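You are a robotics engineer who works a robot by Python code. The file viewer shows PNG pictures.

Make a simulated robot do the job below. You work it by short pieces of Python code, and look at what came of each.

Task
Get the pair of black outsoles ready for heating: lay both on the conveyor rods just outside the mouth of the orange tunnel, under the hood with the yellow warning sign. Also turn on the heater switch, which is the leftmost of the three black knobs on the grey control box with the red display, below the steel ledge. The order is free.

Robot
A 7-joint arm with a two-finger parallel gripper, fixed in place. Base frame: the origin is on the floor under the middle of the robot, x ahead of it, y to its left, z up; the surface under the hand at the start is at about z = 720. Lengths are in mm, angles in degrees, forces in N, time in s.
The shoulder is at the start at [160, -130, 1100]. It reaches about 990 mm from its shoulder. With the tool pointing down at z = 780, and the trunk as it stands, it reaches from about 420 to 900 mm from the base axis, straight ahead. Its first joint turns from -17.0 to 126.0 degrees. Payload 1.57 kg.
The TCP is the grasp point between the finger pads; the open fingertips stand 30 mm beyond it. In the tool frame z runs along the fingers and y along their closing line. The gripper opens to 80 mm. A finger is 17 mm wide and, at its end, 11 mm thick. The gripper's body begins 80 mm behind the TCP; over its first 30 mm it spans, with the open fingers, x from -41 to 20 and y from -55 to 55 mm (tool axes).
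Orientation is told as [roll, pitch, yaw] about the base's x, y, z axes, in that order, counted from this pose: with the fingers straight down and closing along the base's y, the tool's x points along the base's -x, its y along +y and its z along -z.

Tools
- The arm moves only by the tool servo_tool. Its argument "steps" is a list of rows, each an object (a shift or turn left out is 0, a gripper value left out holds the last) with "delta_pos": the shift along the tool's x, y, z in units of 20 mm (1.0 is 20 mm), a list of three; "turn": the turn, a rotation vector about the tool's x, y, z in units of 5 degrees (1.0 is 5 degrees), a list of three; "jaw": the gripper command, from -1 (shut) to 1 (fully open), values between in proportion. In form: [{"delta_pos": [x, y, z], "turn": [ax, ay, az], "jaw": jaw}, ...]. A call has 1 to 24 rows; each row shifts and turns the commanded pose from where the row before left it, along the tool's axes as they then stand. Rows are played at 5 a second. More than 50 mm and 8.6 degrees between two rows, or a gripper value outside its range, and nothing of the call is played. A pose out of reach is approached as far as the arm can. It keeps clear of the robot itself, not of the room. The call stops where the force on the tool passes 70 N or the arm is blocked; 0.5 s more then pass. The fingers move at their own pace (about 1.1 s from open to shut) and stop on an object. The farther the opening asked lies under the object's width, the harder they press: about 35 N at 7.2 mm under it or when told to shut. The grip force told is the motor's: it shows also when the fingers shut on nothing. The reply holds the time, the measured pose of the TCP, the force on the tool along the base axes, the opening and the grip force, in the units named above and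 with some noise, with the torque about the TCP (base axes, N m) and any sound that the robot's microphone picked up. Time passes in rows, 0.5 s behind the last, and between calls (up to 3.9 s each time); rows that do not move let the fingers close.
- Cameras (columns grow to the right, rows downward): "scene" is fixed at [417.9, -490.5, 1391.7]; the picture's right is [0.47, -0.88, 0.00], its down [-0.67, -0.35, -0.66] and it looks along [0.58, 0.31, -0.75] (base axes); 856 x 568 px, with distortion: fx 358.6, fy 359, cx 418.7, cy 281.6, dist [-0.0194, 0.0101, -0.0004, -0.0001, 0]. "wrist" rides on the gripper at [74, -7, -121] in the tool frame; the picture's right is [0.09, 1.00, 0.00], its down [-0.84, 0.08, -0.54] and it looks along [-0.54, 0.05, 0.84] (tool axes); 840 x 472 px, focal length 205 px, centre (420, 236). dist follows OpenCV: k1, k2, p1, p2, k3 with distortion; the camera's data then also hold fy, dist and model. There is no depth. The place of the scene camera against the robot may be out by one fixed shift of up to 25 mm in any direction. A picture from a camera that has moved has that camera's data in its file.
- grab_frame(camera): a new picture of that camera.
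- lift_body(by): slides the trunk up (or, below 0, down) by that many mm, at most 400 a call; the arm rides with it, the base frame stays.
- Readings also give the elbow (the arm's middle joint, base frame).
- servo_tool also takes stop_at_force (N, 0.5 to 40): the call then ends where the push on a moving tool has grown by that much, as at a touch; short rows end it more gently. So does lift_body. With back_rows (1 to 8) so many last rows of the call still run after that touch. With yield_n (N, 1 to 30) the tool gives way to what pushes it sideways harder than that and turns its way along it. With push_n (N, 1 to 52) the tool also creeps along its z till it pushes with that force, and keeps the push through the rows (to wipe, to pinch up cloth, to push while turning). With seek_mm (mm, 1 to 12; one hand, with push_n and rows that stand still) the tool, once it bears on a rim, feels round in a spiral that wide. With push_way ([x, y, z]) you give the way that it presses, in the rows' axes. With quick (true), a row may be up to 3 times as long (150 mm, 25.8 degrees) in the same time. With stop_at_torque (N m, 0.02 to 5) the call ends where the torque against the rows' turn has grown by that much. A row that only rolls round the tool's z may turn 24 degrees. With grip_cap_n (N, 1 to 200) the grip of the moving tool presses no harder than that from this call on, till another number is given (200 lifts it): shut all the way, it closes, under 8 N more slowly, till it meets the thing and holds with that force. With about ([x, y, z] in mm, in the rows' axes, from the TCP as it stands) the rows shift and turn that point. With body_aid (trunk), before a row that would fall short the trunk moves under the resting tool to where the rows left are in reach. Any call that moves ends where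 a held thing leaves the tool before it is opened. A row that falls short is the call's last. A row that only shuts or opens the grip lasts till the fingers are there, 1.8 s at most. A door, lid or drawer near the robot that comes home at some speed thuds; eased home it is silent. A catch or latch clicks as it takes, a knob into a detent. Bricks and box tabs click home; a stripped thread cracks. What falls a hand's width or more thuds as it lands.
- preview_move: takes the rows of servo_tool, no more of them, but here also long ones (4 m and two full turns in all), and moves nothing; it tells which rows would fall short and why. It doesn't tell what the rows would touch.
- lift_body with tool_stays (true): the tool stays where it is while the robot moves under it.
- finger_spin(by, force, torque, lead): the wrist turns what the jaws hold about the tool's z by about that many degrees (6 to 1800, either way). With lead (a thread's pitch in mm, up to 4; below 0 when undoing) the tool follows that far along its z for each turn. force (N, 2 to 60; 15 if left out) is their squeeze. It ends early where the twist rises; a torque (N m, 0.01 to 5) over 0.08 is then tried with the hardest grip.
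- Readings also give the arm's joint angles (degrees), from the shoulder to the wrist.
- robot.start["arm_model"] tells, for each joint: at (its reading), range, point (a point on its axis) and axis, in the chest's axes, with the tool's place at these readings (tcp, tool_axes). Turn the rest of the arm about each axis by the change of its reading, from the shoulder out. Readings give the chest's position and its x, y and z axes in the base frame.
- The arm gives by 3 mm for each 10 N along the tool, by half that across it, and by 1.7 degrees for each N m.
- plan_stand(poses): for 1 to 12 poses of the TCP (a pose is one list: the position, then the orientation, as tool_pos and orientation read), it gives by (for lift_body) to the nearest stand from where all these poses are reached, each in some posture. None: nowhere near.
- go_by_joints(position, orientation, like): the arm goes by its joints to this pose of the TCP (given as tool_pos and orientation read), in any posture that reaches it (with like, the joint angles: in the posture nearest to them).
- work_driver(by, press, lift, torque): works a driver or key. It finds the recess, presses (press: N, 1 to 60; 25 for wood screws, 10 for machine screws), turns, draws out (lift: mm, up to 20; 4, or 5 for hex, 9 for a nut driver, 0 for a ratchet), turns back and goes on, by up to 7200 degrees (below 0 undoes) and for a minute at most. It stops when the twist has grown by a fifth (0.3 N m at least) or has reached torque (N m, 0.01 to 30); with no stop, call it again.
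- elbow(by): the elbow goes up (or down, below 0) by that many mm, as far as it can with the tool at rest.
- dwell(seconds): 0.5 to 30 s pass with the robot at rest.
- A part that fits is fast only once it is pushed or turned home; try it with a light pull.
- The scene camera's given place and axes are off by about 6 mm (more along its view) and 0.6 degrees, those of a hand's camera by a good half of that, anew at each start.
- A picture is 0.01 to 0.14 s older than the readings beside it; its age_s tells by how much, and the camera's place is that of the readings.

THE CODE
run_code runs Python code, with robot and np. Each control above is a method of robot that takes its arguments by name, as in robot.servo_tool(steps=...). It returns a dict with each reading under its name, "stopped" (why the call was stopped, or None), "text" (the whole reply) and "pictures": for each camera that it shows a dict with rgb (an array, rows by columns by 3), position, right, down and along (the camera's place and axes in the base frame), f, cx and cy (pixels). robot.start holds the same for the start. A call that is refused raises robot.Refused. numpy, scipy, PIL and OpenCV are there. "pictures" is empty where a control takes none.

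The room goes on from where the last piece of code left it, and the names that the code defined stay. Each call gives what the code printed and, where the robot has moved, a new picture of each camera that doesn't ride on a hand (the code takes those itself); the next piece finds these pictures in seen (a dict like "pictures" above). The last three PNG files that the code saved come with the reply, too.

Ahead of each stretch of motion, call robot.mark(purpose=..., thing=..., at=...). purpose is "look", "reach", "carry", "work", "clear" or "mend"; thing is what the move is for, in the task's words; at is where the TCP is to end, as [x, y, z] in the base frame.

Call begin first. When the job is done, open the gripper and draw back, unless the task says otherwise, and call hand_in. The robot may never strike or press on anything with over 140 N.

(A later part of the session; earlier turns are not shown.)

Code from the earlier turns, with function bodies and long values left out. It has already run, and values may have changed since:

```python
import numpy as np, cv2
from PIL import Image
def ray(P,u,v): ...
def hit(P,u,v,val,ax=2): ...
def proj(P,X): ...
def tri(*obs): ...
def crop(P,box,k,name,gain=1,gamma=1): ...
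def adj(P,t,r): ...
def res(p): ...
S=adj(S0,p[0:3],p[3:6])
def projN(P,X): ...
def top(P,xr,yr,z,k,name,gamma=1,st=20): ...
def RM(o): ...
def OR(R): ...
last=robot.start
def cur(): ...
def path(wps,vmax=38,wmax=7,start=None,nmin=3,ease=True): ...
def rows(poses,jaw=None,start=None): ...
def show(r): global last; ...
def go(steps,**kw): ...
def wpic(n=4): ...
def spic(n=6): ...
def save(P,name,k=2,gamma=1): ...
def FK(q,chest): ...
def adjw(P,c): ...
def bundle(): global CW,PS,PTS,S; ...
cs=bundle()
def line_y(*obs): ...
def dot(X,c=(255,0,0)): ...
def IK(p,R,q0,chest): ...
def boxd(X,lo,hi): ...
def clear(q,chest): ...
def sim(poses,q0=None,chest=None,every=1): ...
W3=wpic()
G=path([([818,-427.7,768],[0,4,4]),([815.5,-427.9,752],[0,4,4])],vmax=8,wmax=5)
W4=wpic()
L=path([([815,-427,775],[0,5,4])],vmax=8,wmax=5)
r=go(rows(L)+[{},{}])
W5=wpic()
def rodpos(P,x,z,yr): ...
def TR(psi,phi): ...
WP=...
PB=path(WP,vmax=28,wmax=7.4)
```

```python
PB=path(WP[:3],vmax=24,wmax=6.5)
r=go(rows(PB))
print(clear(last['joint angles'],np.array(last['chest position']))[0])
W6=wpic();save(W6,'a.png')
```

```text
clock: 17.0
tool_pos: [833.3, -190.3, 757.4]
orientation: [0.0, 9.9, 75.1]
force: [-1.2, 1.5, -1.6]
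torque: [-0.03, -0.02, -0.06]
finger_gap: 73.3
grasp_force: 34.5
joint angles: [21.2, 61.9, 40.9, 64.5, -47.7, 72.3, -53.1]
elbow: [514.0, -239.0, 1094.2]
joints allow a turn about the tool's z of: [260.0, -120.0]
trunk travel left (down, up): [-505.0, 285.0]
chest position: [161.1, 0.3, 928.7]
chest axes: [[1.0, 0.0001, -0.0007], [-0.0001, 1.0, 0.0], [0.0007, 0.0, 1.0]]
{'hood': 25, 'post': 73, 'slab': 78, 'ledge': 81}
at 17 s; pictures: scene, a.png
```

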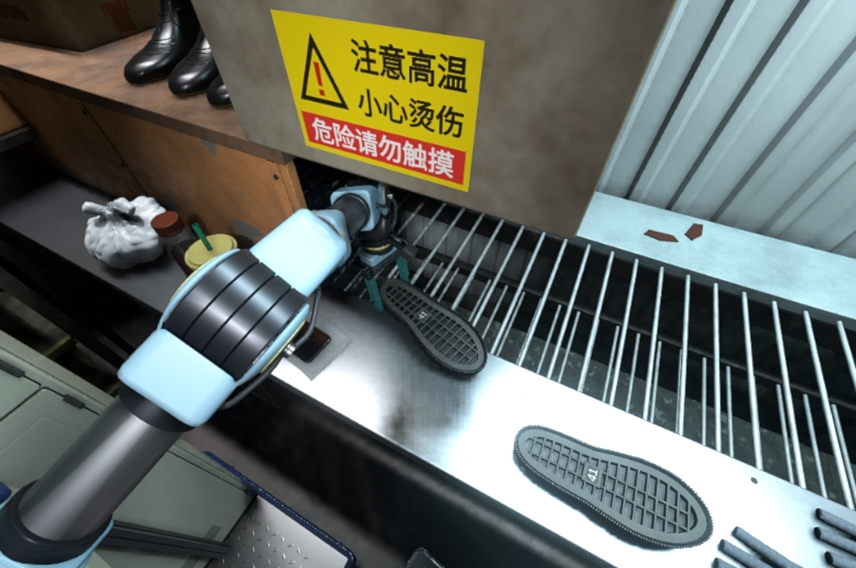

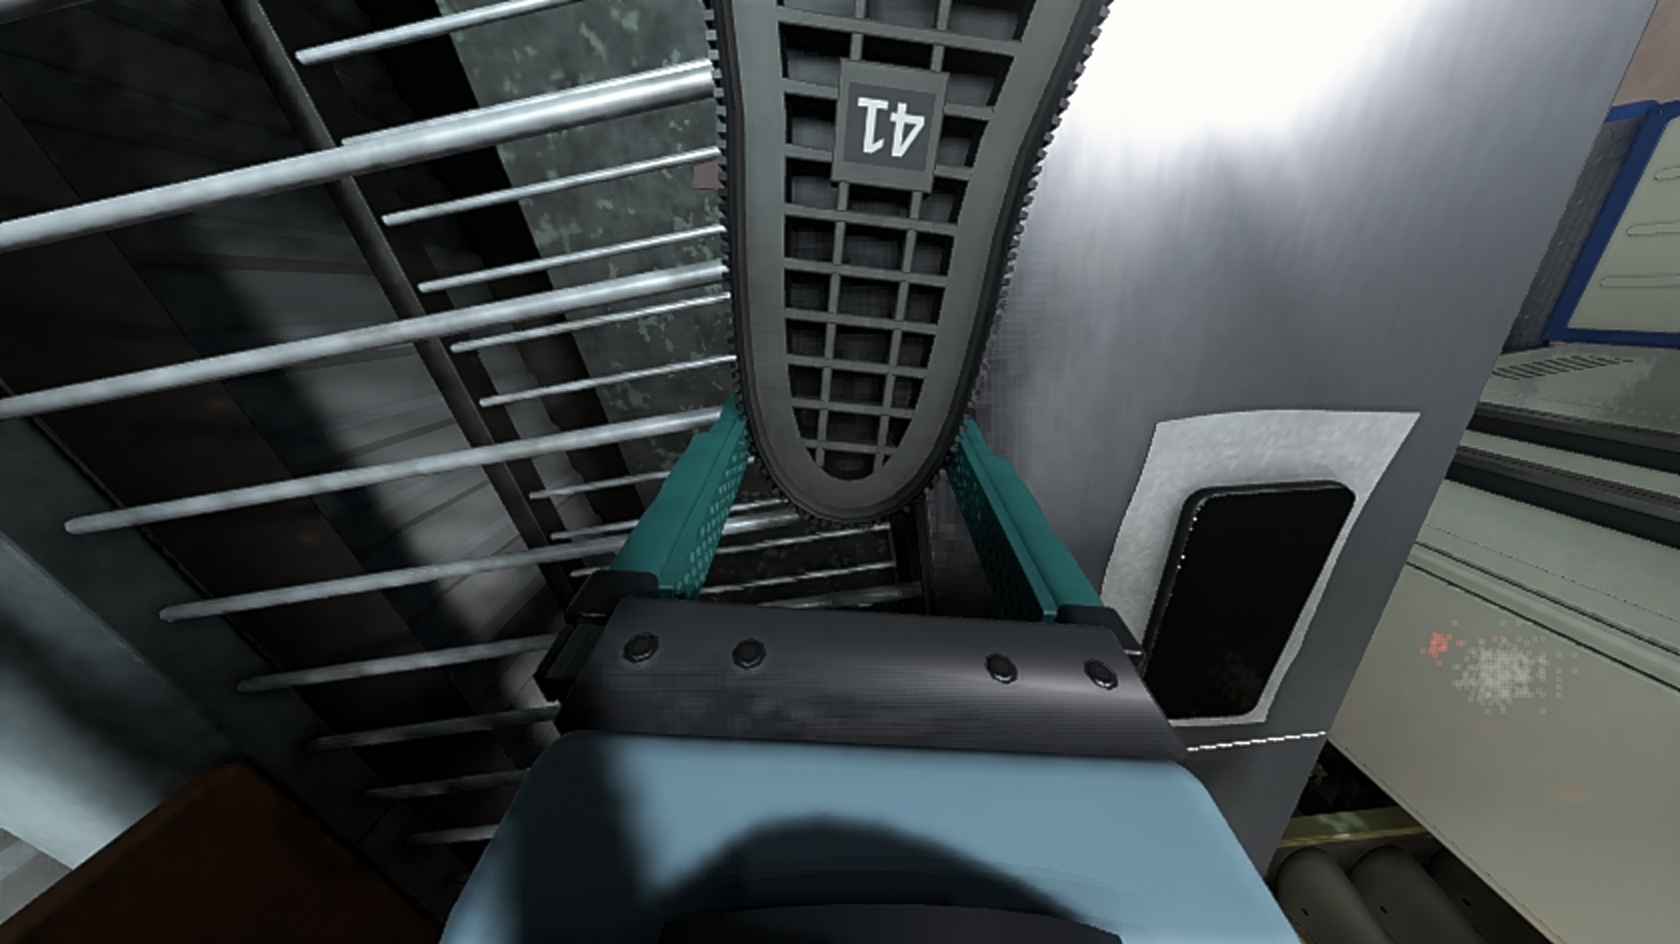

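```python
WP2=[([857,-150,753],TR(96,9.5)),([863,-130,747],TR(122,10.5)),([862,-125,745.5],TR(148,11))]
PB=path(WP2,vmax=20,wmax=5.5)
r=go(rows(PB))
print(clear(last['joint angles'],np.array(last['chest position']))[0])
W7=wpic();save(W7,'a.png')
S7=spic();top(S7,(740,1200),(-520,40),733,2.5,'b.png',.7,20)
```

```text
clock: 20.5
tool_pos: [862.9, -124.8, 744.1]
orientation: [0.2, 10.7, 148.0]
force: [-0.9, -0.1, -1.3]
torque: [-0.02, -0.04, -0.18]
finger_gap: 73.2
grasp_force: 34.2
joint angles: [22.9, 64.9, 52.0, 70.0, -61.3, 63.2, -113.2]
elbow: [519.5, -246.2, 1077.9]
joints allow a turn about the tool's z of: [320.0, -60.0]
trunk travel left (down, up): [-505.0, 285.0]
chest position: [161.3, 1.0, 928.4]
chest axes: [[1.0, 0.0, -0.0007], [0.0, 1.0, 0.0], [0.0007, 0.0, 1.0]]
{'hood': 38, 'post': 22, 'slab': 45, 'ledge': 72}
at 20 s; pictures: scene, a.png, b.png
```

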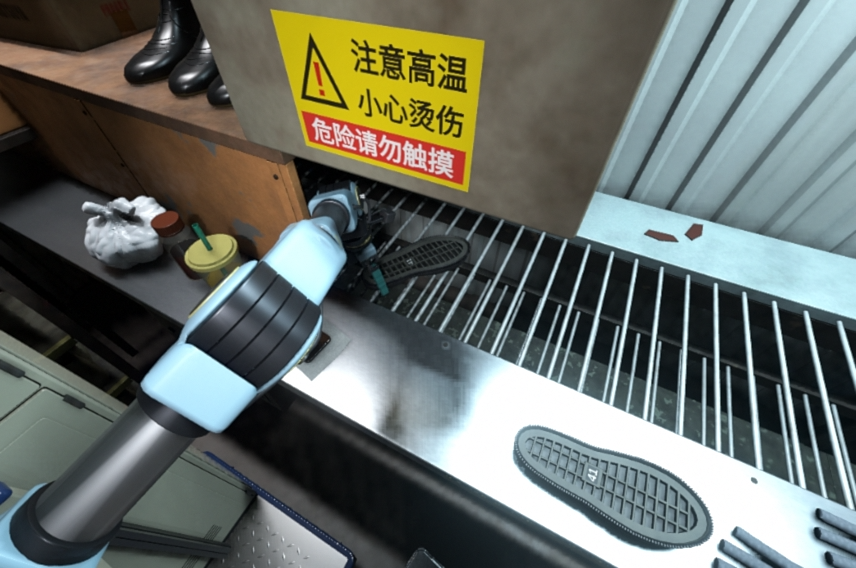

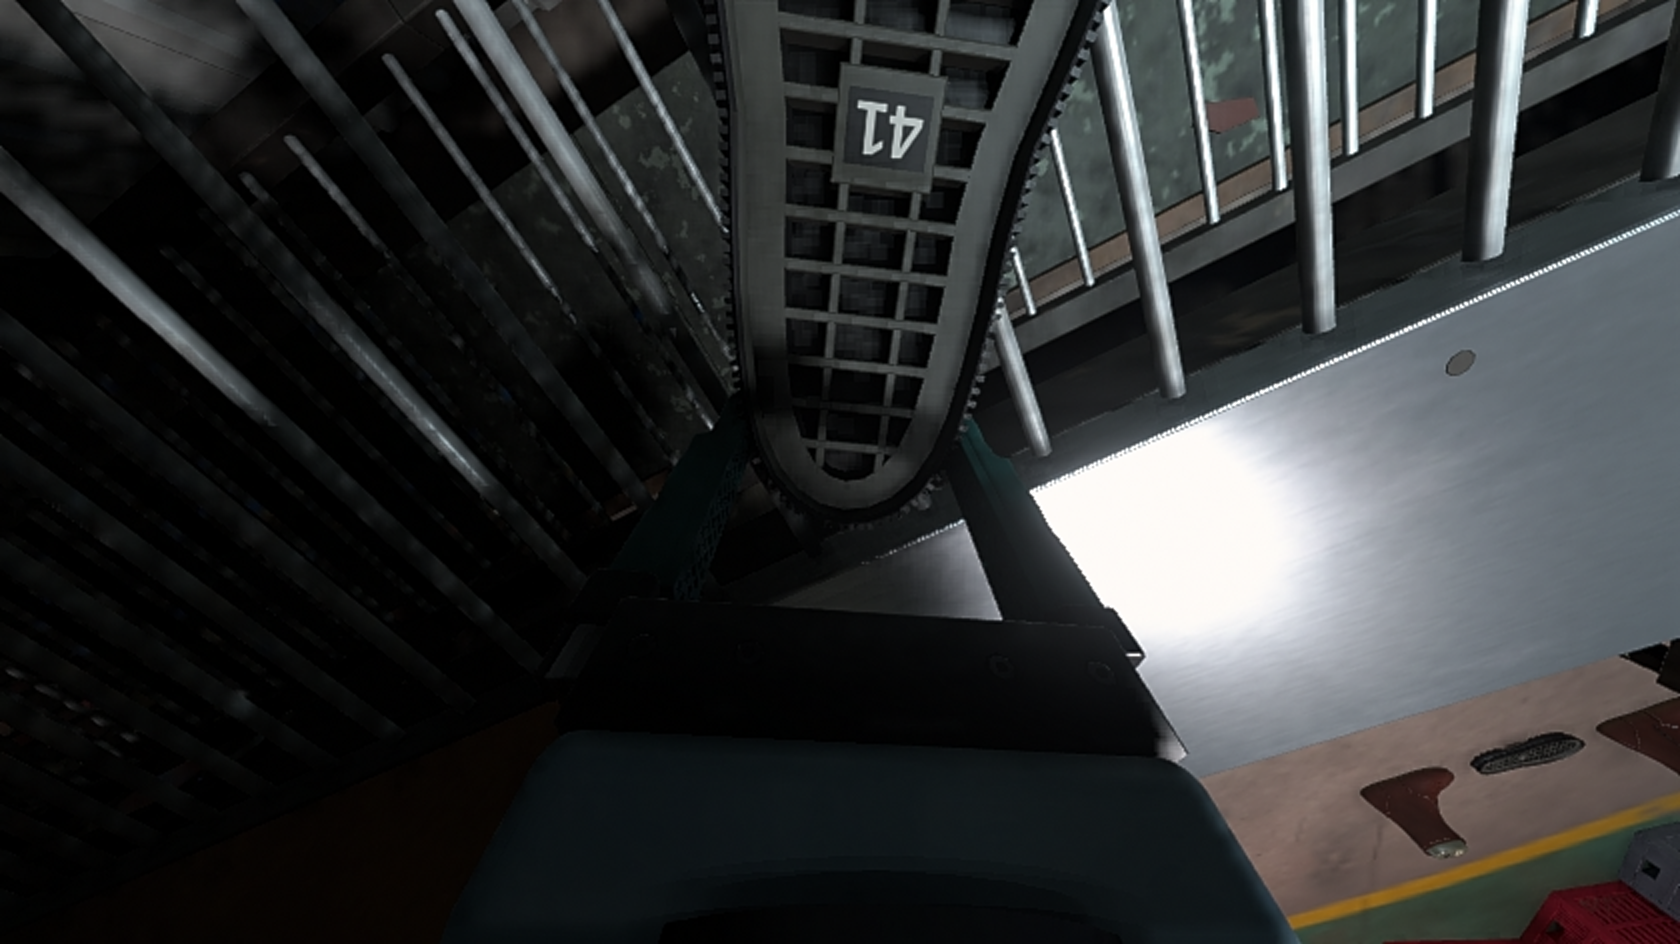

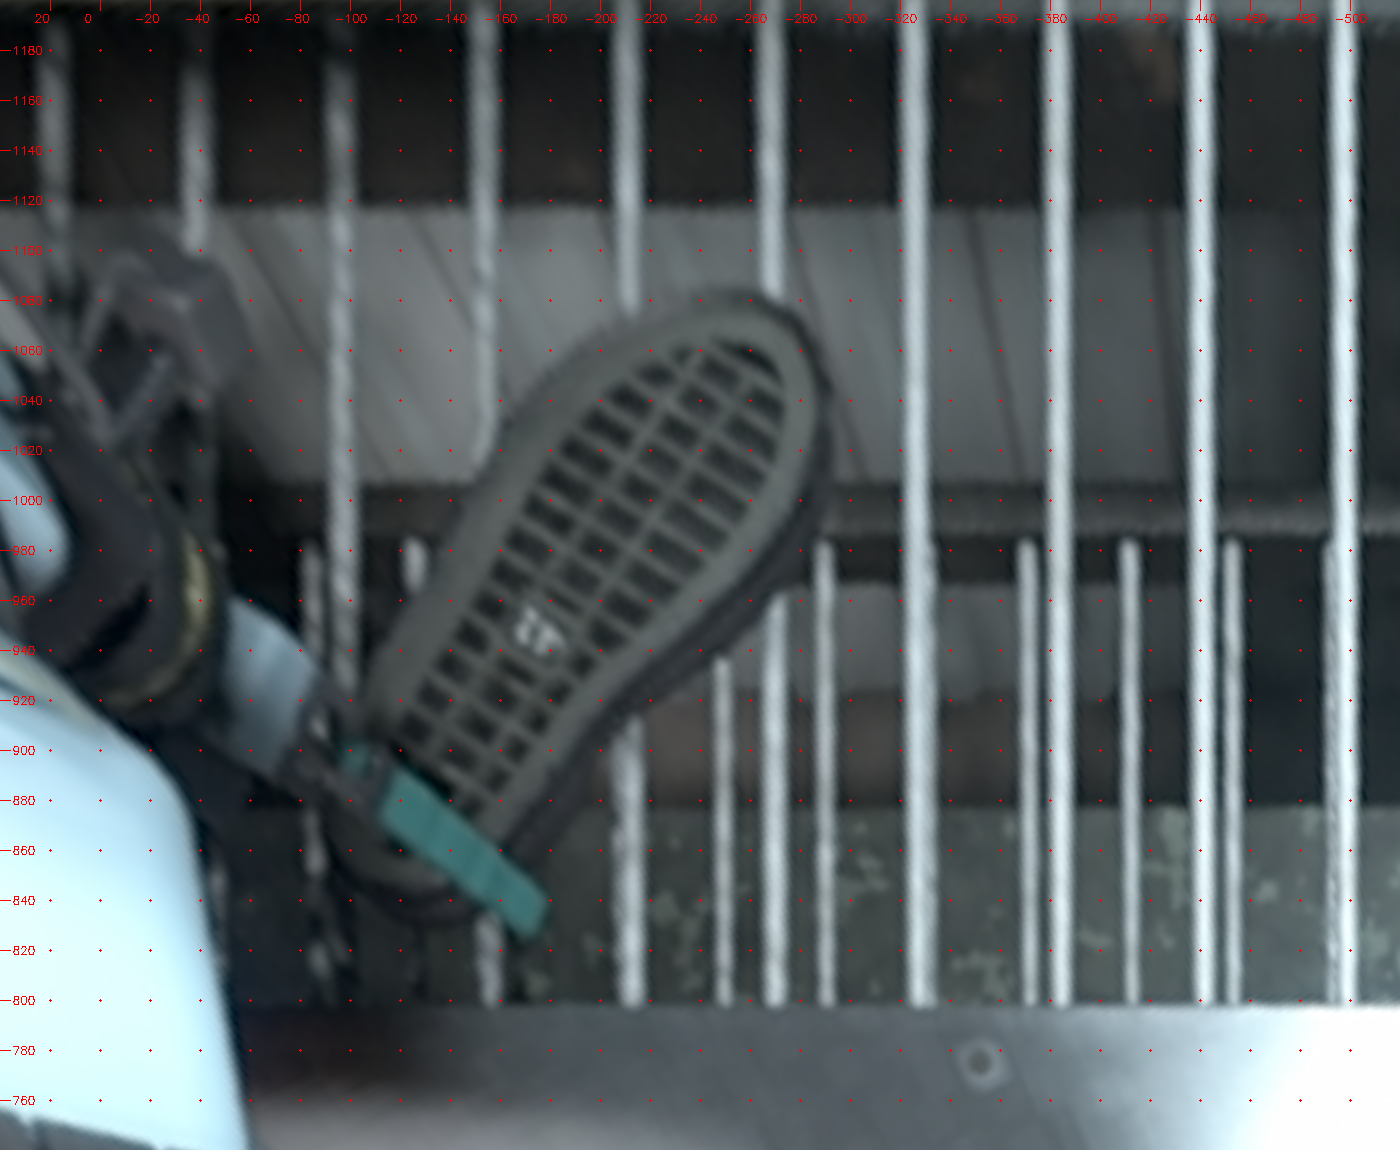

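```python
p,R=cur()
r=go(rows([(p+[0,0,-1.5],R),(p+[0,0,-3],R)]),stop_at_force=3)
top(S7,(600,740),(-700,-510),747,7,'a.png',1,10)
top(cs['2'],(600,740),(-700,-510),747,7,'b.png',.8,10)
p,R=cur()
WB=[([853,-125,769],TR(148,12)),([795,-190,782],TR(137,15)),([700,-400,800],TR(108,15)),([664,-559,784],TR(91,15))]
PC=path(WB,vmax=36,wmax=7);sim(PC,every=1)
print(robot.preview_move(steps=rows(PC))['text'])
```

```text
clock: 21.5
tool_pos: [861.8, -124.1, 741.5]
orientation: [0.2, 11.0, 148.1]
force: [0.0, 0.4, -1.1]
torque: [-0.04, -0.21, -0.1]
finger_gap: 73.2
grasp_force: 33.9
joint angles: [22.8, 65.0, 51.7, 70.3, -61.5, 62.7, -113.0]
elbow: [518.7, -244.7, 1079.0]
joints allow a turn about the tool's z of: [320.0, -60.0]
trunk travel left (down, up): [-505.0, 285.0]
chest position: [161.3, 1.0, 928.4]
chest axes: [[1.0, 0.0, -0.0007], [0.0, 1.0, 0.0], [0.0007, 0.0, 1.0]]
[ 858. -124.  760.] [  0.  12. 148.] q [  24.   63.   52.   72.  -61.   63. -112.] e0.0 elb [ 512. -249. 1091.] {'hood': 36, 'post': 18, 'slab': 36, 'ledge': 84}
[ 845. -130.  773.] [  0.  13. 146.] q [  25.   60.   52.   76.  -61.   62. -109.] e0.0 elb [ 500. -254. 1110.] {'hood': 24, 'post': 19, 'slab': 31, 'ledge': 94}
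[ 820. -156.  778.] [  0.  14. 142.] q [  29.   56.   51.   83.  -62.   60. -103.] e0.0 elb [ 480. -271. 1133.] {'hood': 22, 'post': 40, 'slab': 47, 'ledge': 98}
[ 796. -189.  782.] [  0.  15. 137.] q [ 33.  53.  51.  89. -62.  57. -98.] e0.0 elb [ 459. -287. 1153.] {'hood': 29, 'post': 70, 'slab': 73, 'ledge': 100}
[ 778. -218.  786.] [  0.  15. 133.] q [ 36.  51.  50.  92. -62.  56. -96.] e0.0 elb [ 442. -299. 1165.] {'hood': 35, 'post': 99, 'slab': 99, 'ledge': 104}
[ 761. -248.  789.] [  0.  15. 128.] q [ 40.  49.  50.  94. -61.  55. -94.] e0.0 elb [ 426. -311. 1175.] {'hood': 42, 'post': 130, 'slab': 128, 'ledge': 108}
[ 745. -280.  793.] [  0.  15. 124.] q [ 43.  47.  49.  96. -60.  55. -92.] e0.0 elb [ 410. -322. 1183.] {'hood': 49, 'post': 161, 'slab': 159, 'ledge': 112}
[ 731. -313.  796.] [  0.  15. 120.] q [ 46.  46.  48.  97. -59.  54. -92.] e0.0 elb [ 396. -332. 1188.] {'hood': 54, 'post': 193, 'slab': 190, 'ledge': 115}
[ 718. -346.  798.] [ -0.  15. 115.] q [ 49.  46.  48.  97. -58.  54. -91.] e0.0 elb [ 384. -342. 1191.] {'hood': 59, 'post': 226, 'slab': 222, 'ledge': 117}
[ 707. -379.  800.] [  0.  15. 111.] q [ 52.  46.  47.  96. -57.  54. -91.] e0.0 elb [ 373. -352. 1192.] {'hood': 64, 'post': 258, 'slab': 254, 'ledge': 118}
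[ 696. -412.  800.] [ -0.  15. 107.] q [ 54.  46.  46.  95. -56.  55. -91.] e0.0 elb [ 365. -362. 1190.] {'hood': 69, 'post': 290, 'slab': 286, 'ledge': 118}
[ 687. -446.  798.] [  0.  15. 103.] q [ 56.  47.  45.  93. -56.  55. -92.] e0.0 elb [ 358. -372. 1186.] {'hood': 75, 'post': 322, 'slab': 319, 'ledge': 117}
[ 679. -480.  795.] [ 0. 15. 99.] q [ 58.  48.  44.  90. -55.  56. -92.] e0.0 elb [ 353. -383. 1179.] {'hood': 80, 'post': 356, 'slab': 352, 'ledge': 114}
[ 672. -514.  791.] [ 0. 15. 96.] q [ 59.  49.  42.  87. -55.  56. -93.] e0.0 elb [ 350. -395. 1169.] {'hood': 86, 'post': 388, 'slab': 383, 'ledge': 110}
[ 666. -543.  787.] [ 0. 15. 93.] q [ 60.  51.  42.  83. -54.  57. -94.] e0.0 elb [ 349. -405. 1158.] {'hood': 90, 'post': 414, 'slab': 410, 'ledge': 105}
[ 664. -559.  784.] [ 0. 15. 91.] q [ 60.  52.  41.  81. -54.  58. -94.] e0.0 elb [ 349. -410. 1151.] {'hood': 92, 'post': 428, 'slab': 424, 'ledge': 103}
every row is in reach
at 22 s; pictures: scene, a.png, b.png
```

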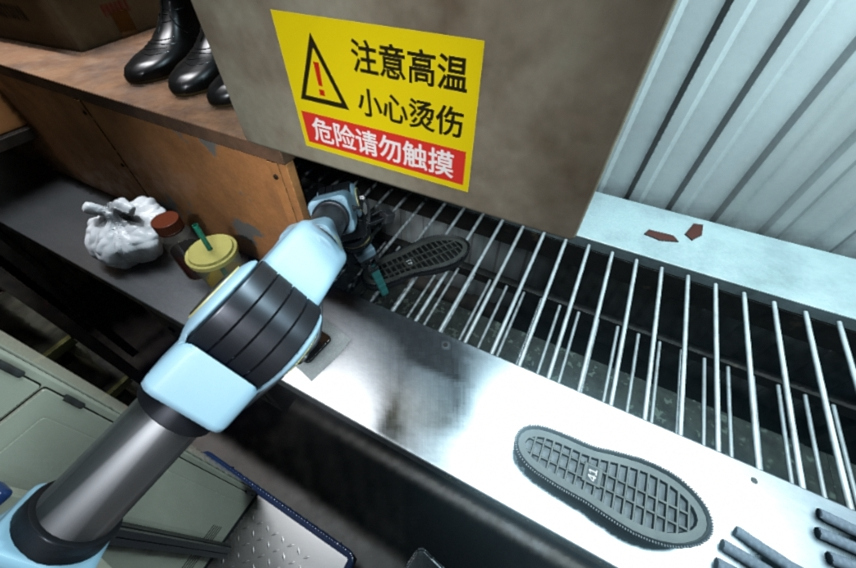

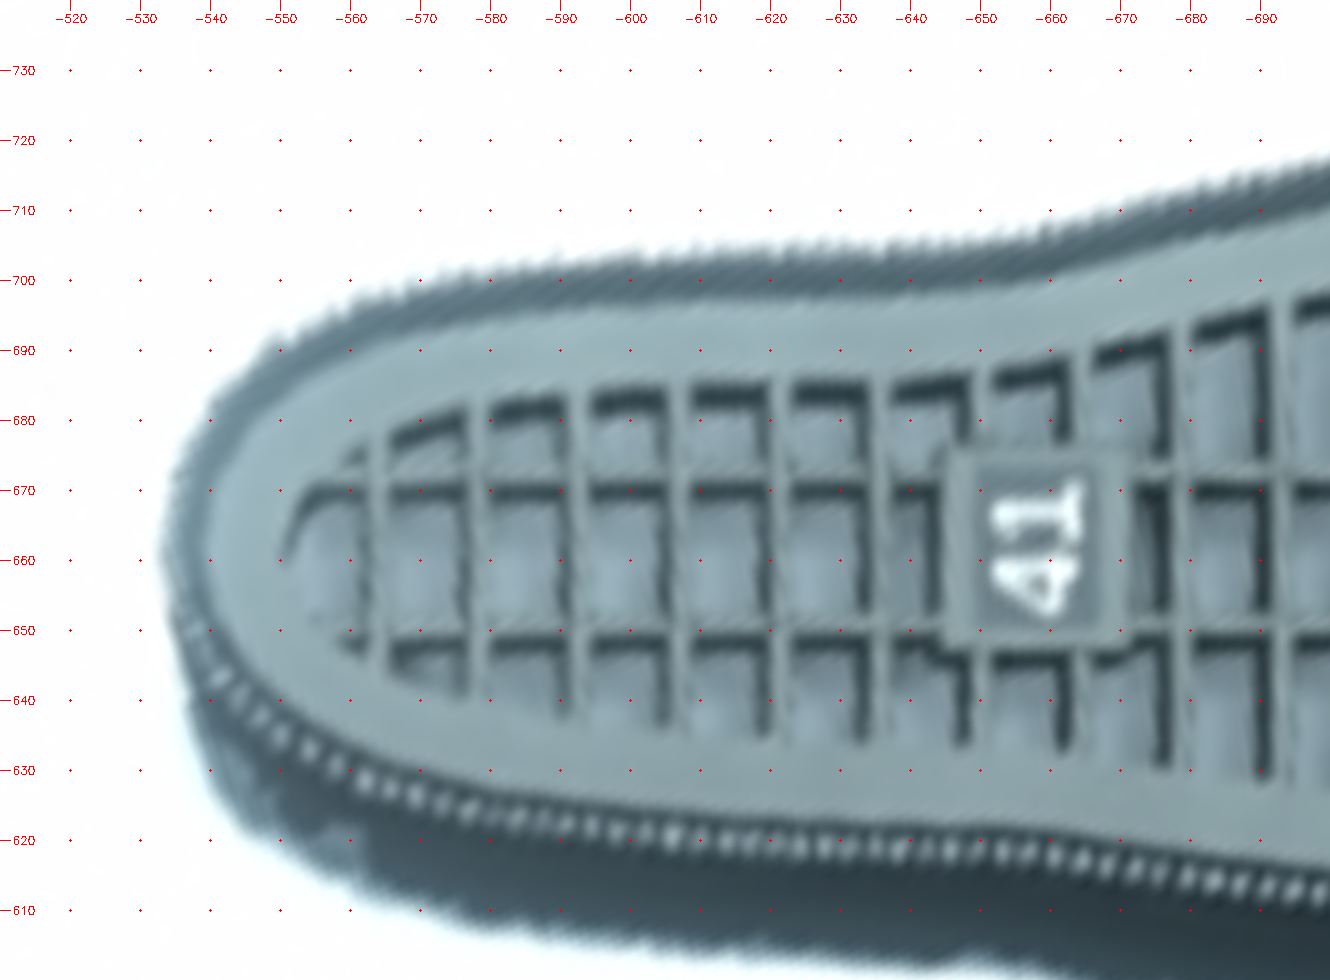

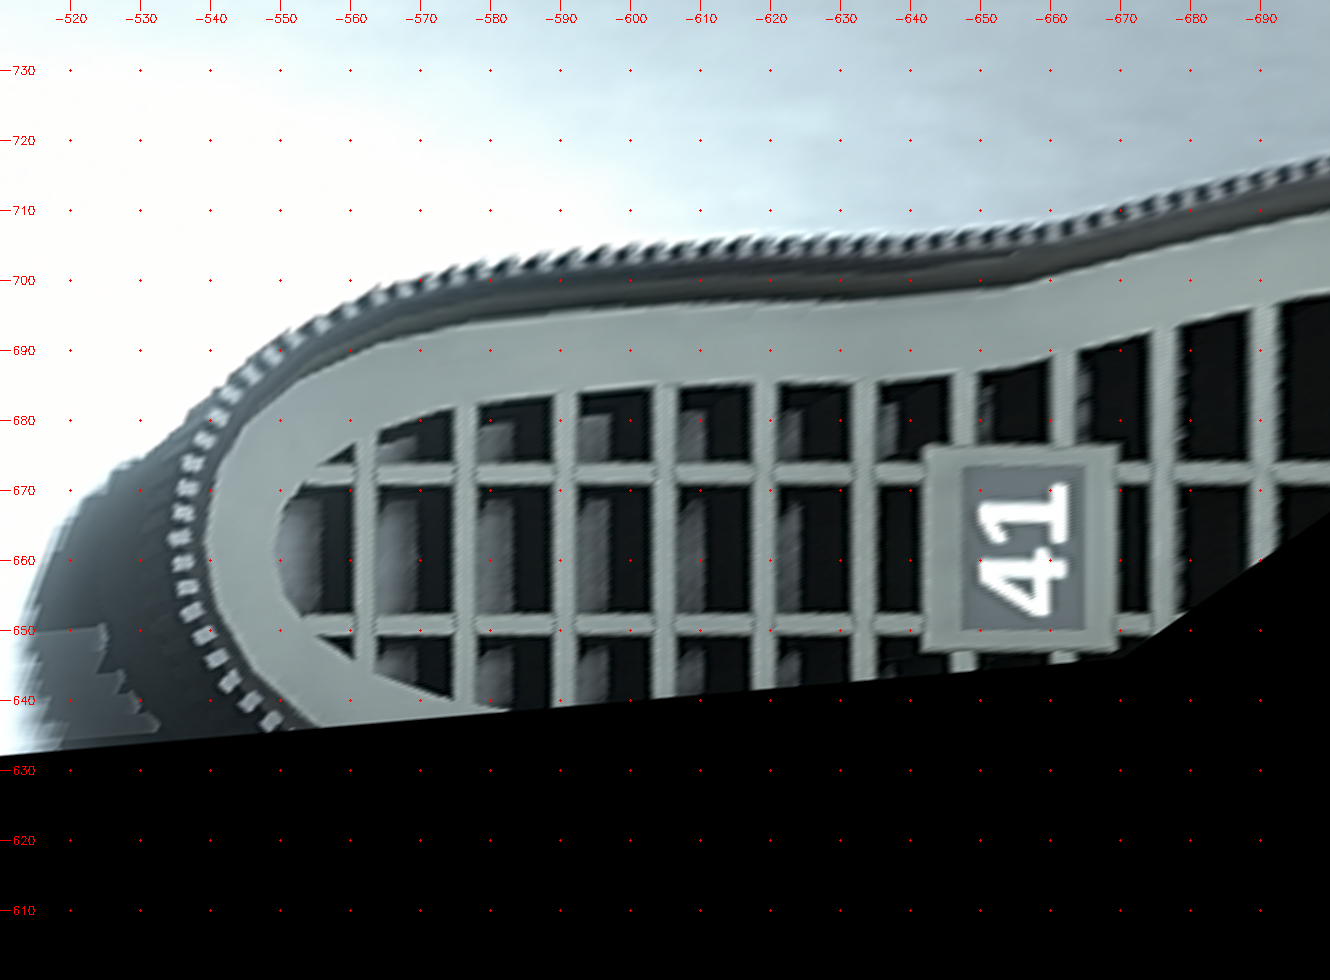

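```python
robot.mark(purpose='clear',thing='first black outsole',at=[856,-123,772])
p,R=cur()
WB=[([856,-123,772],TR(148,12)),([800,-182,783],TR(138,15)),([700,-400,798],TR(108,15)),([661.5,-559,784],TR(90,15))]
PC=[(p*.6+.4*np.array([856,-123,772]),TR(148,11.4)),(np.array([856,-123,772.]),TR(148,12))]
r=go([{'jaw':1},{}]+rows(PC))
robot.mark(purpose='reach',thing='second black outsole',at=[661.5,-568,753])
PD=path(WB[1:],vmax=38,wmax=7)
r=go(rows(PD))
W8=wpic();save(W8,'a.png')
top(adjw(W8,CW),(600,730),(-640,-510),747,8,'b.png',.8,10)
S8=spic();top(S8,(740,1200),(-520,40),733,2.5,'c.png',.7,20)
```

```text
clock: 23.7
tool_pos: [857.4, -122.8, 773.5]
orientation: [0.1, 11.6, 148.1]
force: [0.2, 0.1, 0.5]
torque: [-0.01, 0.0, -0.02]
finger_gap: 79.8
grasp_force: 0.0
joint angles: [23.4, 61.8, 52.5, 71.8, -60.1, 63.9, -112.9]
elbow: [508.5, -246.6, 1102.2]
joints allow a turn about the tool's z of: [320.0, -60.0]
trunk travel left (down, up): [-505.0, 285.0]
chest position: [161.2, 1.1, 928.4]
chest axes: [[1.0, 0.0, -0.0007], [0.0, 1.0, -0.0001], [0.0007, 0.0001, 1.0]]
clock: 27.2
tool_pos: [661.7, -559.5, 781.5]
orientation: [-0.3, 14.9, 89.7]
force: [1.3, 0.2, 0.4]
torque: [0.0, 0.03, -0.04]
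finger_gap: 79.8
grasp_force: 0.1
joint angles: [60.5, 52.1, 40.5, 81.8, -53.9, 57.2, -92.9]
elbow: [346.6, -407.3, 1154.2]
joints allow a turn about the tool's z of: [340.0, -80.0]
trunk travel left (down, up): [-505.0, 285.0]
chest position: [161.1, 0.6, 928.5]
chest axes: [[1.0, 0.0, -0.0005], [0.0, 1.0, 0.0004], [0.0005, -0.0004, 1.0]]
at 27 s; pictures: scene, a.png, b.png, c.png
```

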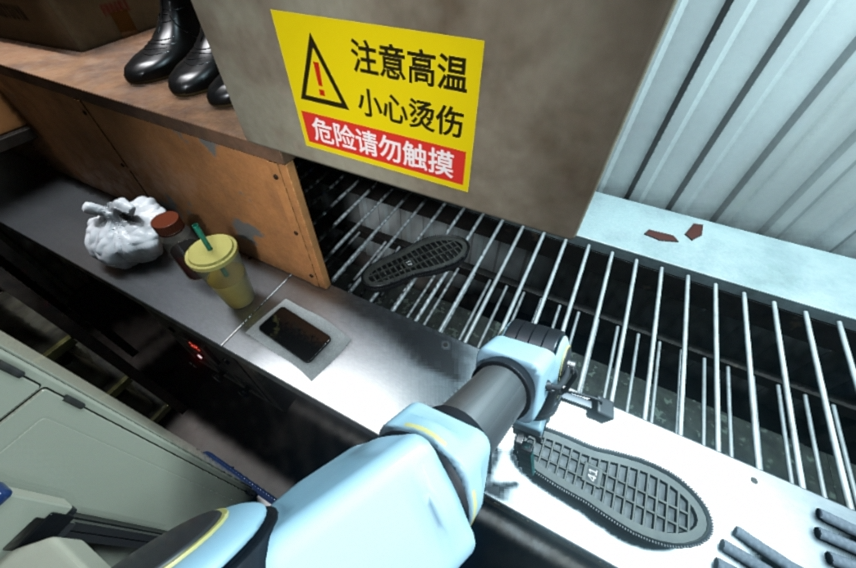

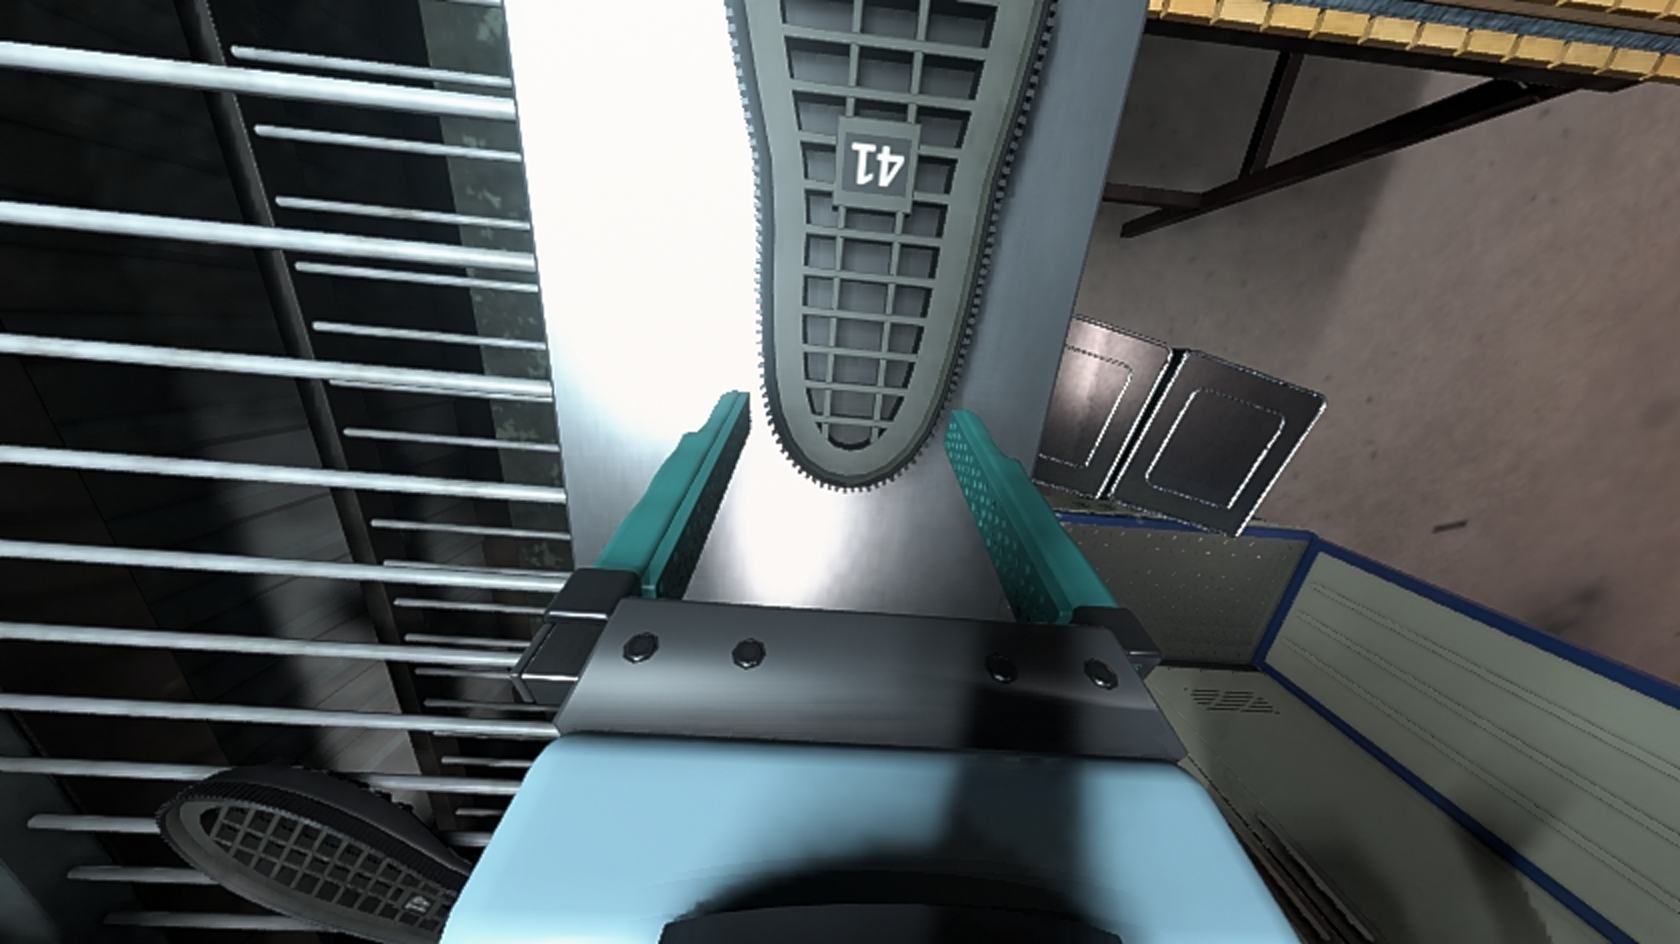

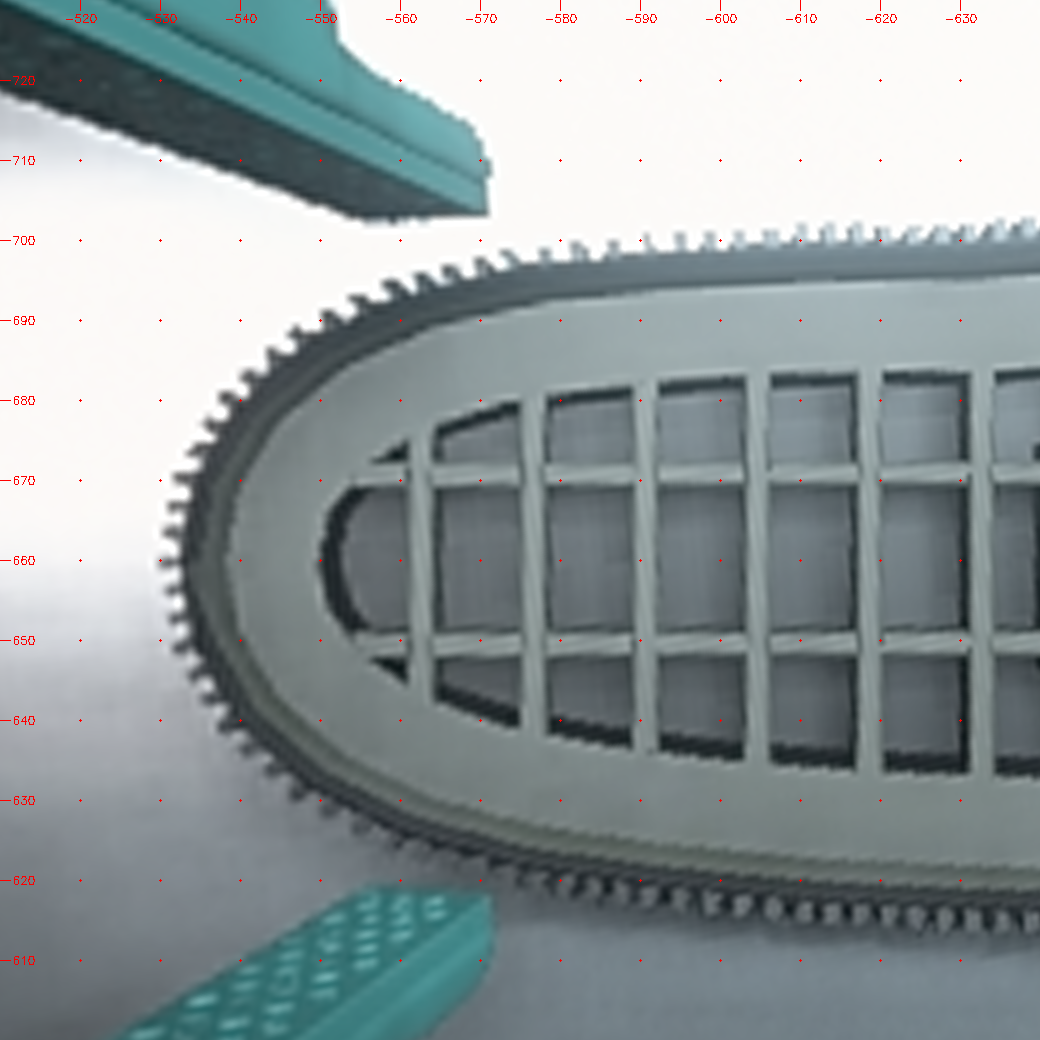

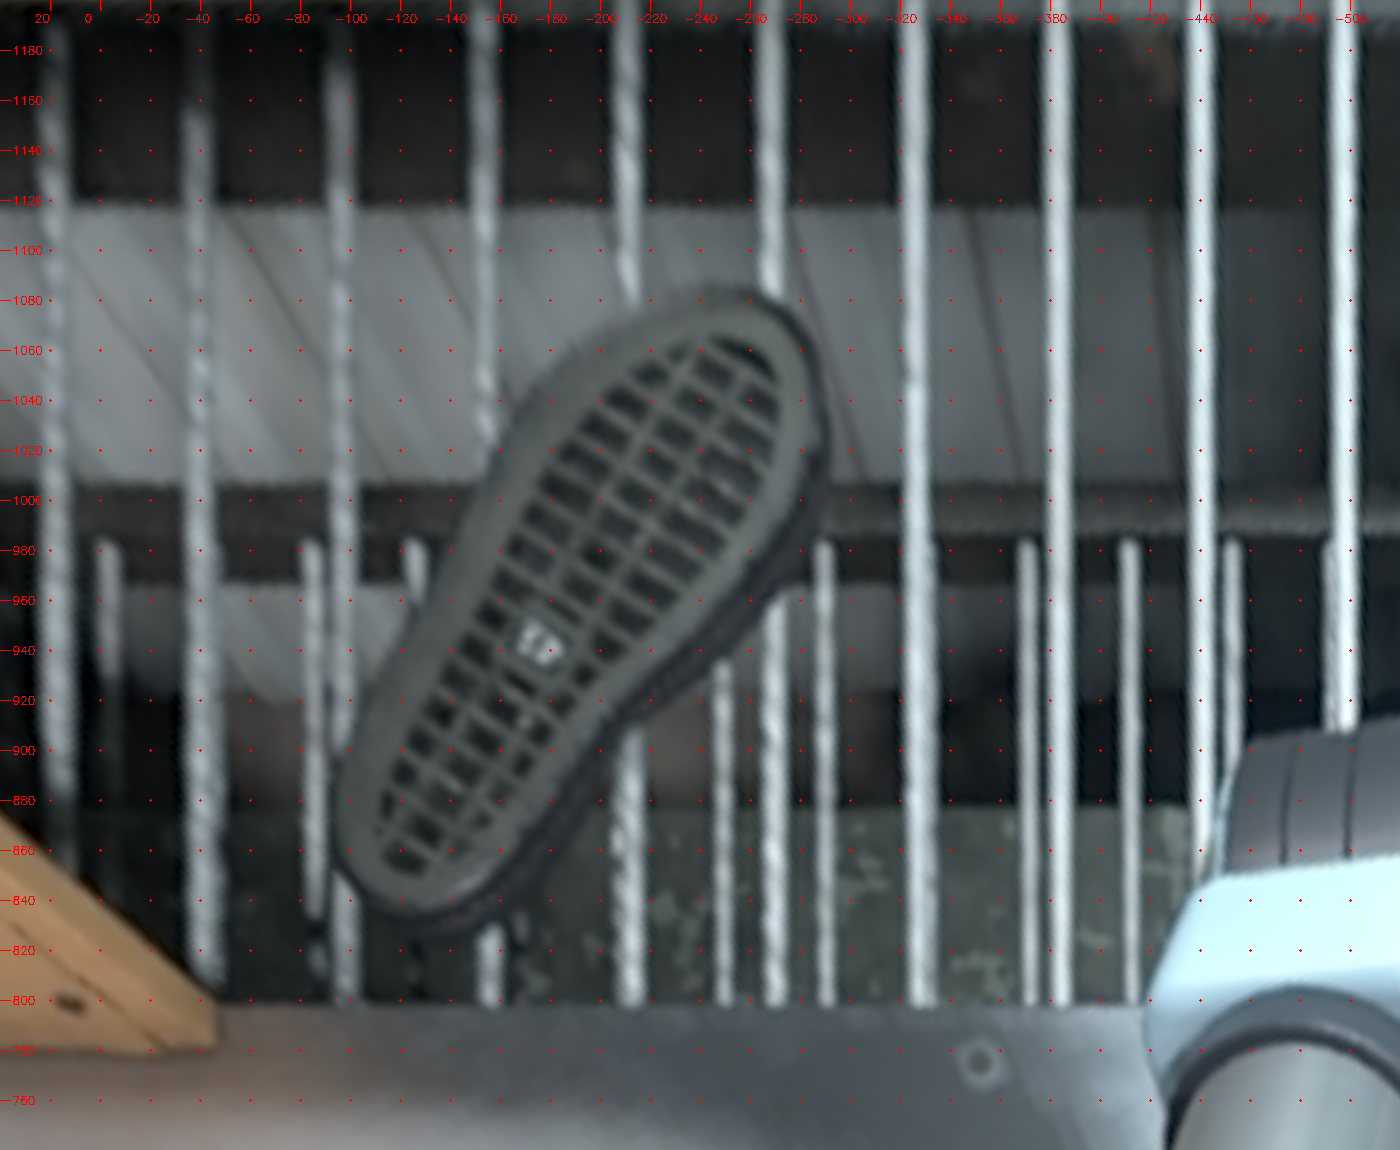

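```python
G=path([([660.7,-561.5,774],TR(90,15)),([660.7,-567.5,753.5],TR(90,15))],vmax=8,wmax=5)
r=go(rows(G,1),stop_at_force=6)
if not r['stopped']:
    r=go([{'jaw':-1},{}])
W9=wpic();save(W9,'a.png')
```

```text
clock: 28.9
tool_pos: [658.3, -568.0, 755.0]
orientation: [-0.1, 15.2, 90.3]
force: [-0.3, 0.4, -0.4]
torque: [0.03, 0.03, 0.01]
finger_gap: 79.8
grasp_force: 0.1
joint angles: [59.9, 54.4, 38.8, 81.4, -55.4, 55.3, -92.6]
elbow: [353.3, -414.4, 1139.7]
joints allow a turn about the tool's z of: [340.0, -80.0]
trunk travel left (down, up): [-505.0, 285.0]
chest position: [161.1, 0.6, 928.5]
chest axes: [[1.0, 0.0, -0.0005], [0.0, 1.0, 0.0004], [0.0005, -0.0004, 1.0]]
clock: 29.9
tool_pos: [658.6, -567.9, 755.0]
orientation: [0.2, 15.3, 90.1]
force: [-0.4, 1.6, 0.2]
mean force: [-0.57, 0.6, 0.27]
torque: [-0.1, -0.11, -0.07]
finger_gap: 75.0
grasp_force: 35.7
joint angles: [59.7, 54.5, 38.7, 81.3, -55.4, 55.4, -92.5]
elbow: [354.7, -416.8, 1140.2]
joints allow a turn about the tool's z of: [340.0, -80.0]
trunk travel left (down, up): [-505.0, 285.0]
chest position: [161.1, 0.6, 928.5]
chest axes: [[1.0, 0.0, -0.0005], [0.0, 1.0, 0.0004], [0.0005, -0.0004, 1.0]]
at 30 s; pictures: scene, a.png
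```

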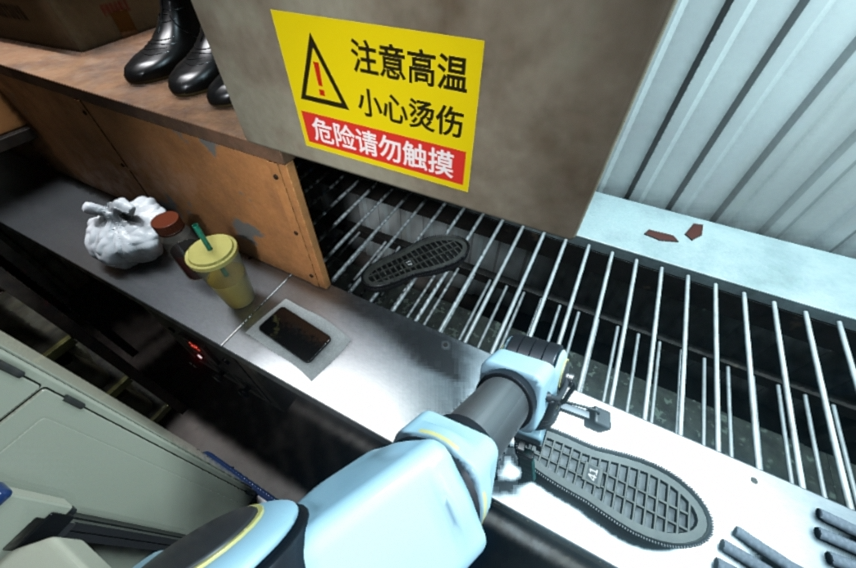

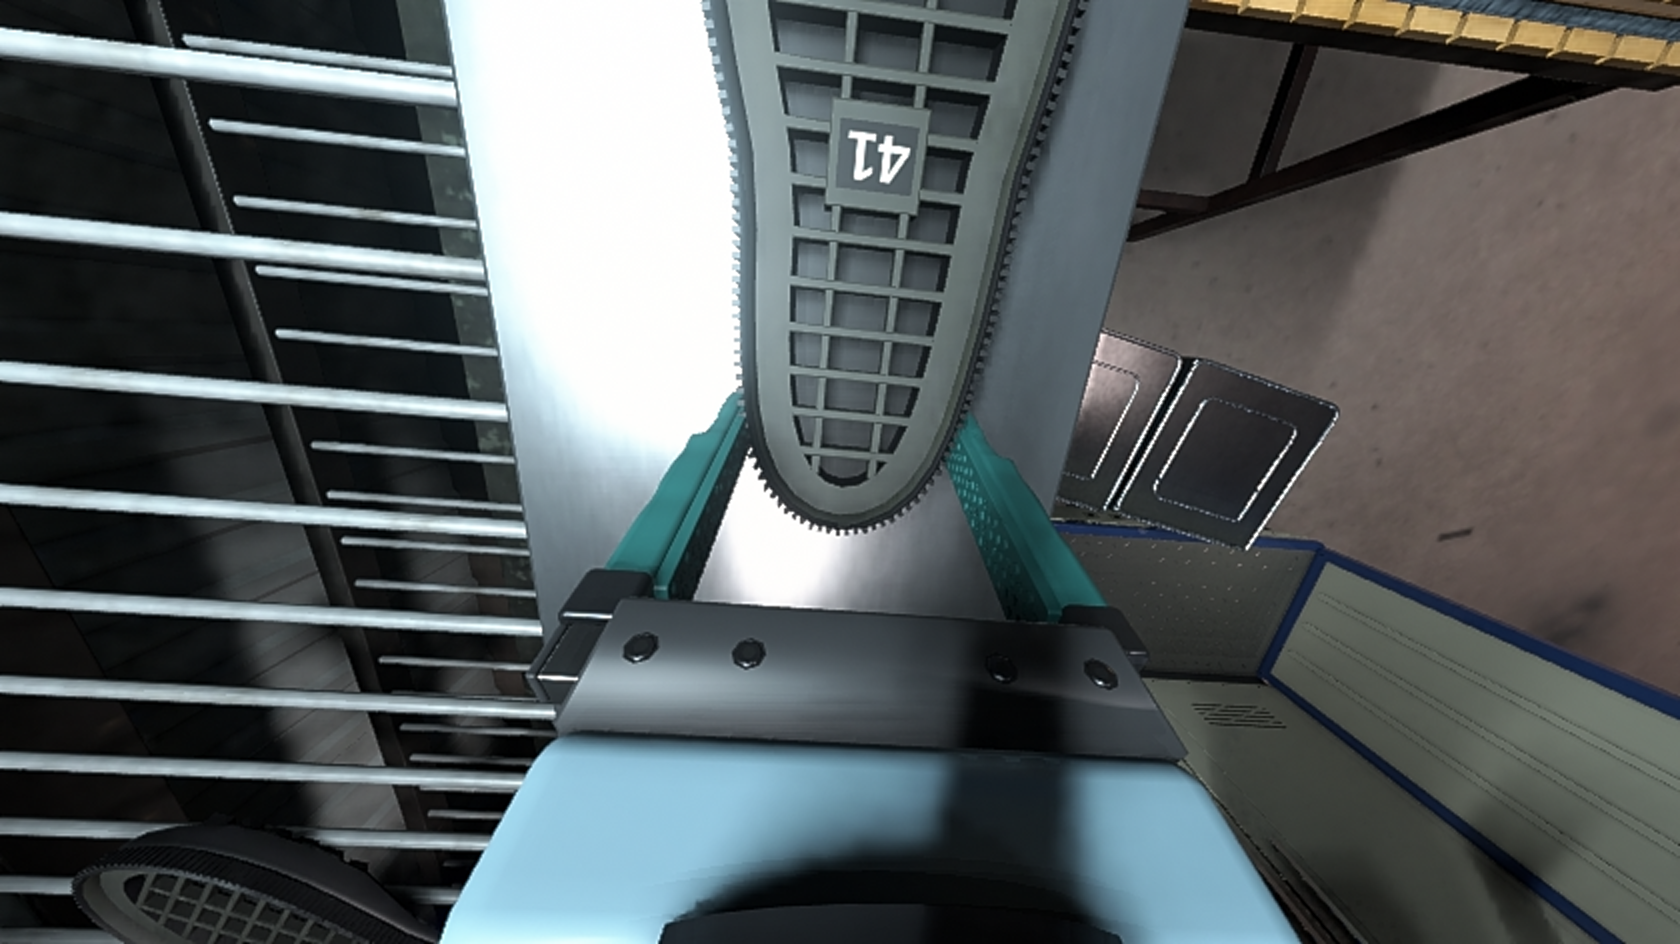

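```python
WP3=[([663,-558,762],TR(90,15)),([712,-478,764],TR(92,15)),([790,-358,763],TR(101,15)),([848,-288,757],TR(121,15.5)),([862,-267,747],TR(148,17))]
PB=path(WP3,vmax=22,wmax=5.2);print(len(PB))
sim(PB,every=3)
pv=robot.preview_move(steps=rows(PB))['text'];print(pv)
if len(PB)<=24 and 'every row' in pv:
    robot.mark(purpose='carry',thing='second black outsole',at=[862,-267,744])
    r=go(rows(PB))
    W10=wpic();save(W10,'a.png',gamma=.7)
    S10=spic();top(S10,(740,1200),(-520,40),733,2.5,'b.png',.7,20)
```

```text
23
[ 662. -561.  761.] [ 0. 15. 90.] q [ 60.  54.  39.  82. -55.  56. -92.] e0.0 elb [ 355. -413. 1143.] {'hood': 108, 'post': 430, 'slab': 427, 'ledge': 80}
[ 691. -510.  764.] [ 0. 15. 91.] q [ 55.  53.  39.  83. -55.  57. -88.] e0.0 elb [ 377. -393. 1147.] {'hood': 86, 'post': 376, 'slab': 374, 'ledge': 82}
[ 726. -456.  764.] [ 0. 15. 94.] q [ 49.  54.  40.  82. -55.  58. -85.] e0.0 elb [ 403. -372. 1144.] {'hood': 64, 'post': 319, 'slab': 316, 'ledge': 83}
[ 760. -402.  764.] [-0. 15. 98.] q [ 44.  55.  41.  80. -56.  60. -84.] e0.0 elb [ 429. -349. 1138.] {'hood': 46, 'post': 263, 'slab': 261, 'ledge': 82}
[ 796. -350.  763.] [ -0.  15. 103.] q [ 38.  57.  42.  77. -57.  62. -85.] e0.0 elb [ 456. -325. 1125.] {'hood': 37, 'post': 210, 'slab': 209, 'ledge': 81}
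[ 841. -297.  758.] [ -0.  15. 117.] q [ 32.  61.  44.  71. -59.  62. -95.] e0.0 elb [ 483. -302. 1103.] {'hood': 41, 'post': 160, 'slab': 163, 'ledge': 79}
[ 856. -276.  753.] [ -0.  16. 132.] q [  32.   62.   46.   71.  -62.   59. -106.] e0.0 elb [ 486. -302. 1096.] {'hood': 47, 'post': 146, 'slab': 152, 'ledge': 75}
[ 862. -267.  748.] [ -0.  17. 146.] q [  34.   63.   49.   74.  -64.   56. -118.] e0.0 elb [ 483. -313. 1092.] {'hood': 53, 'post': 147, 'slab': 156, 'ledge': 70}
[ 862. -267.  747.] [ -0.  17. 148.] q [  35.   63.   49.   74.  -65.   55. -120.] e0.0 elb [ 481. -315. 1091.] {'hood': 54, 'post': 149, 'slab': 158, 'ledge': 69}
every row is in reach
clock: 34.9
tool_pos: [862.3, -267.3, 747.8]
orientation: [-0.1, 17.0, 148.1]
force: [-0.4, 0.3, -1.6]
torque: [0.08, 0.18, -0.03]
finger_gap: 75.0
grasp_force: 35.0
joint angles: [34.9, 63.0, 50.5, 73.9, -65.4, 55.4, -120.2]
elbow: [478.4, -318.6, 1091.3]
joints allow a turn about the tool's z of: [350.0, -50.0]
trunk travel left (down, up): [-505.0, 285.0]
chest position: [161.3, 0.9, 928.6]
chest axes: [[1.0, 0.0001, -0.0007], [-0.0001, 1.0, 0.0001], [0.0007, -0.0001, 1.0]]
at 35 s; pictures: scene, a.png, b.png
```

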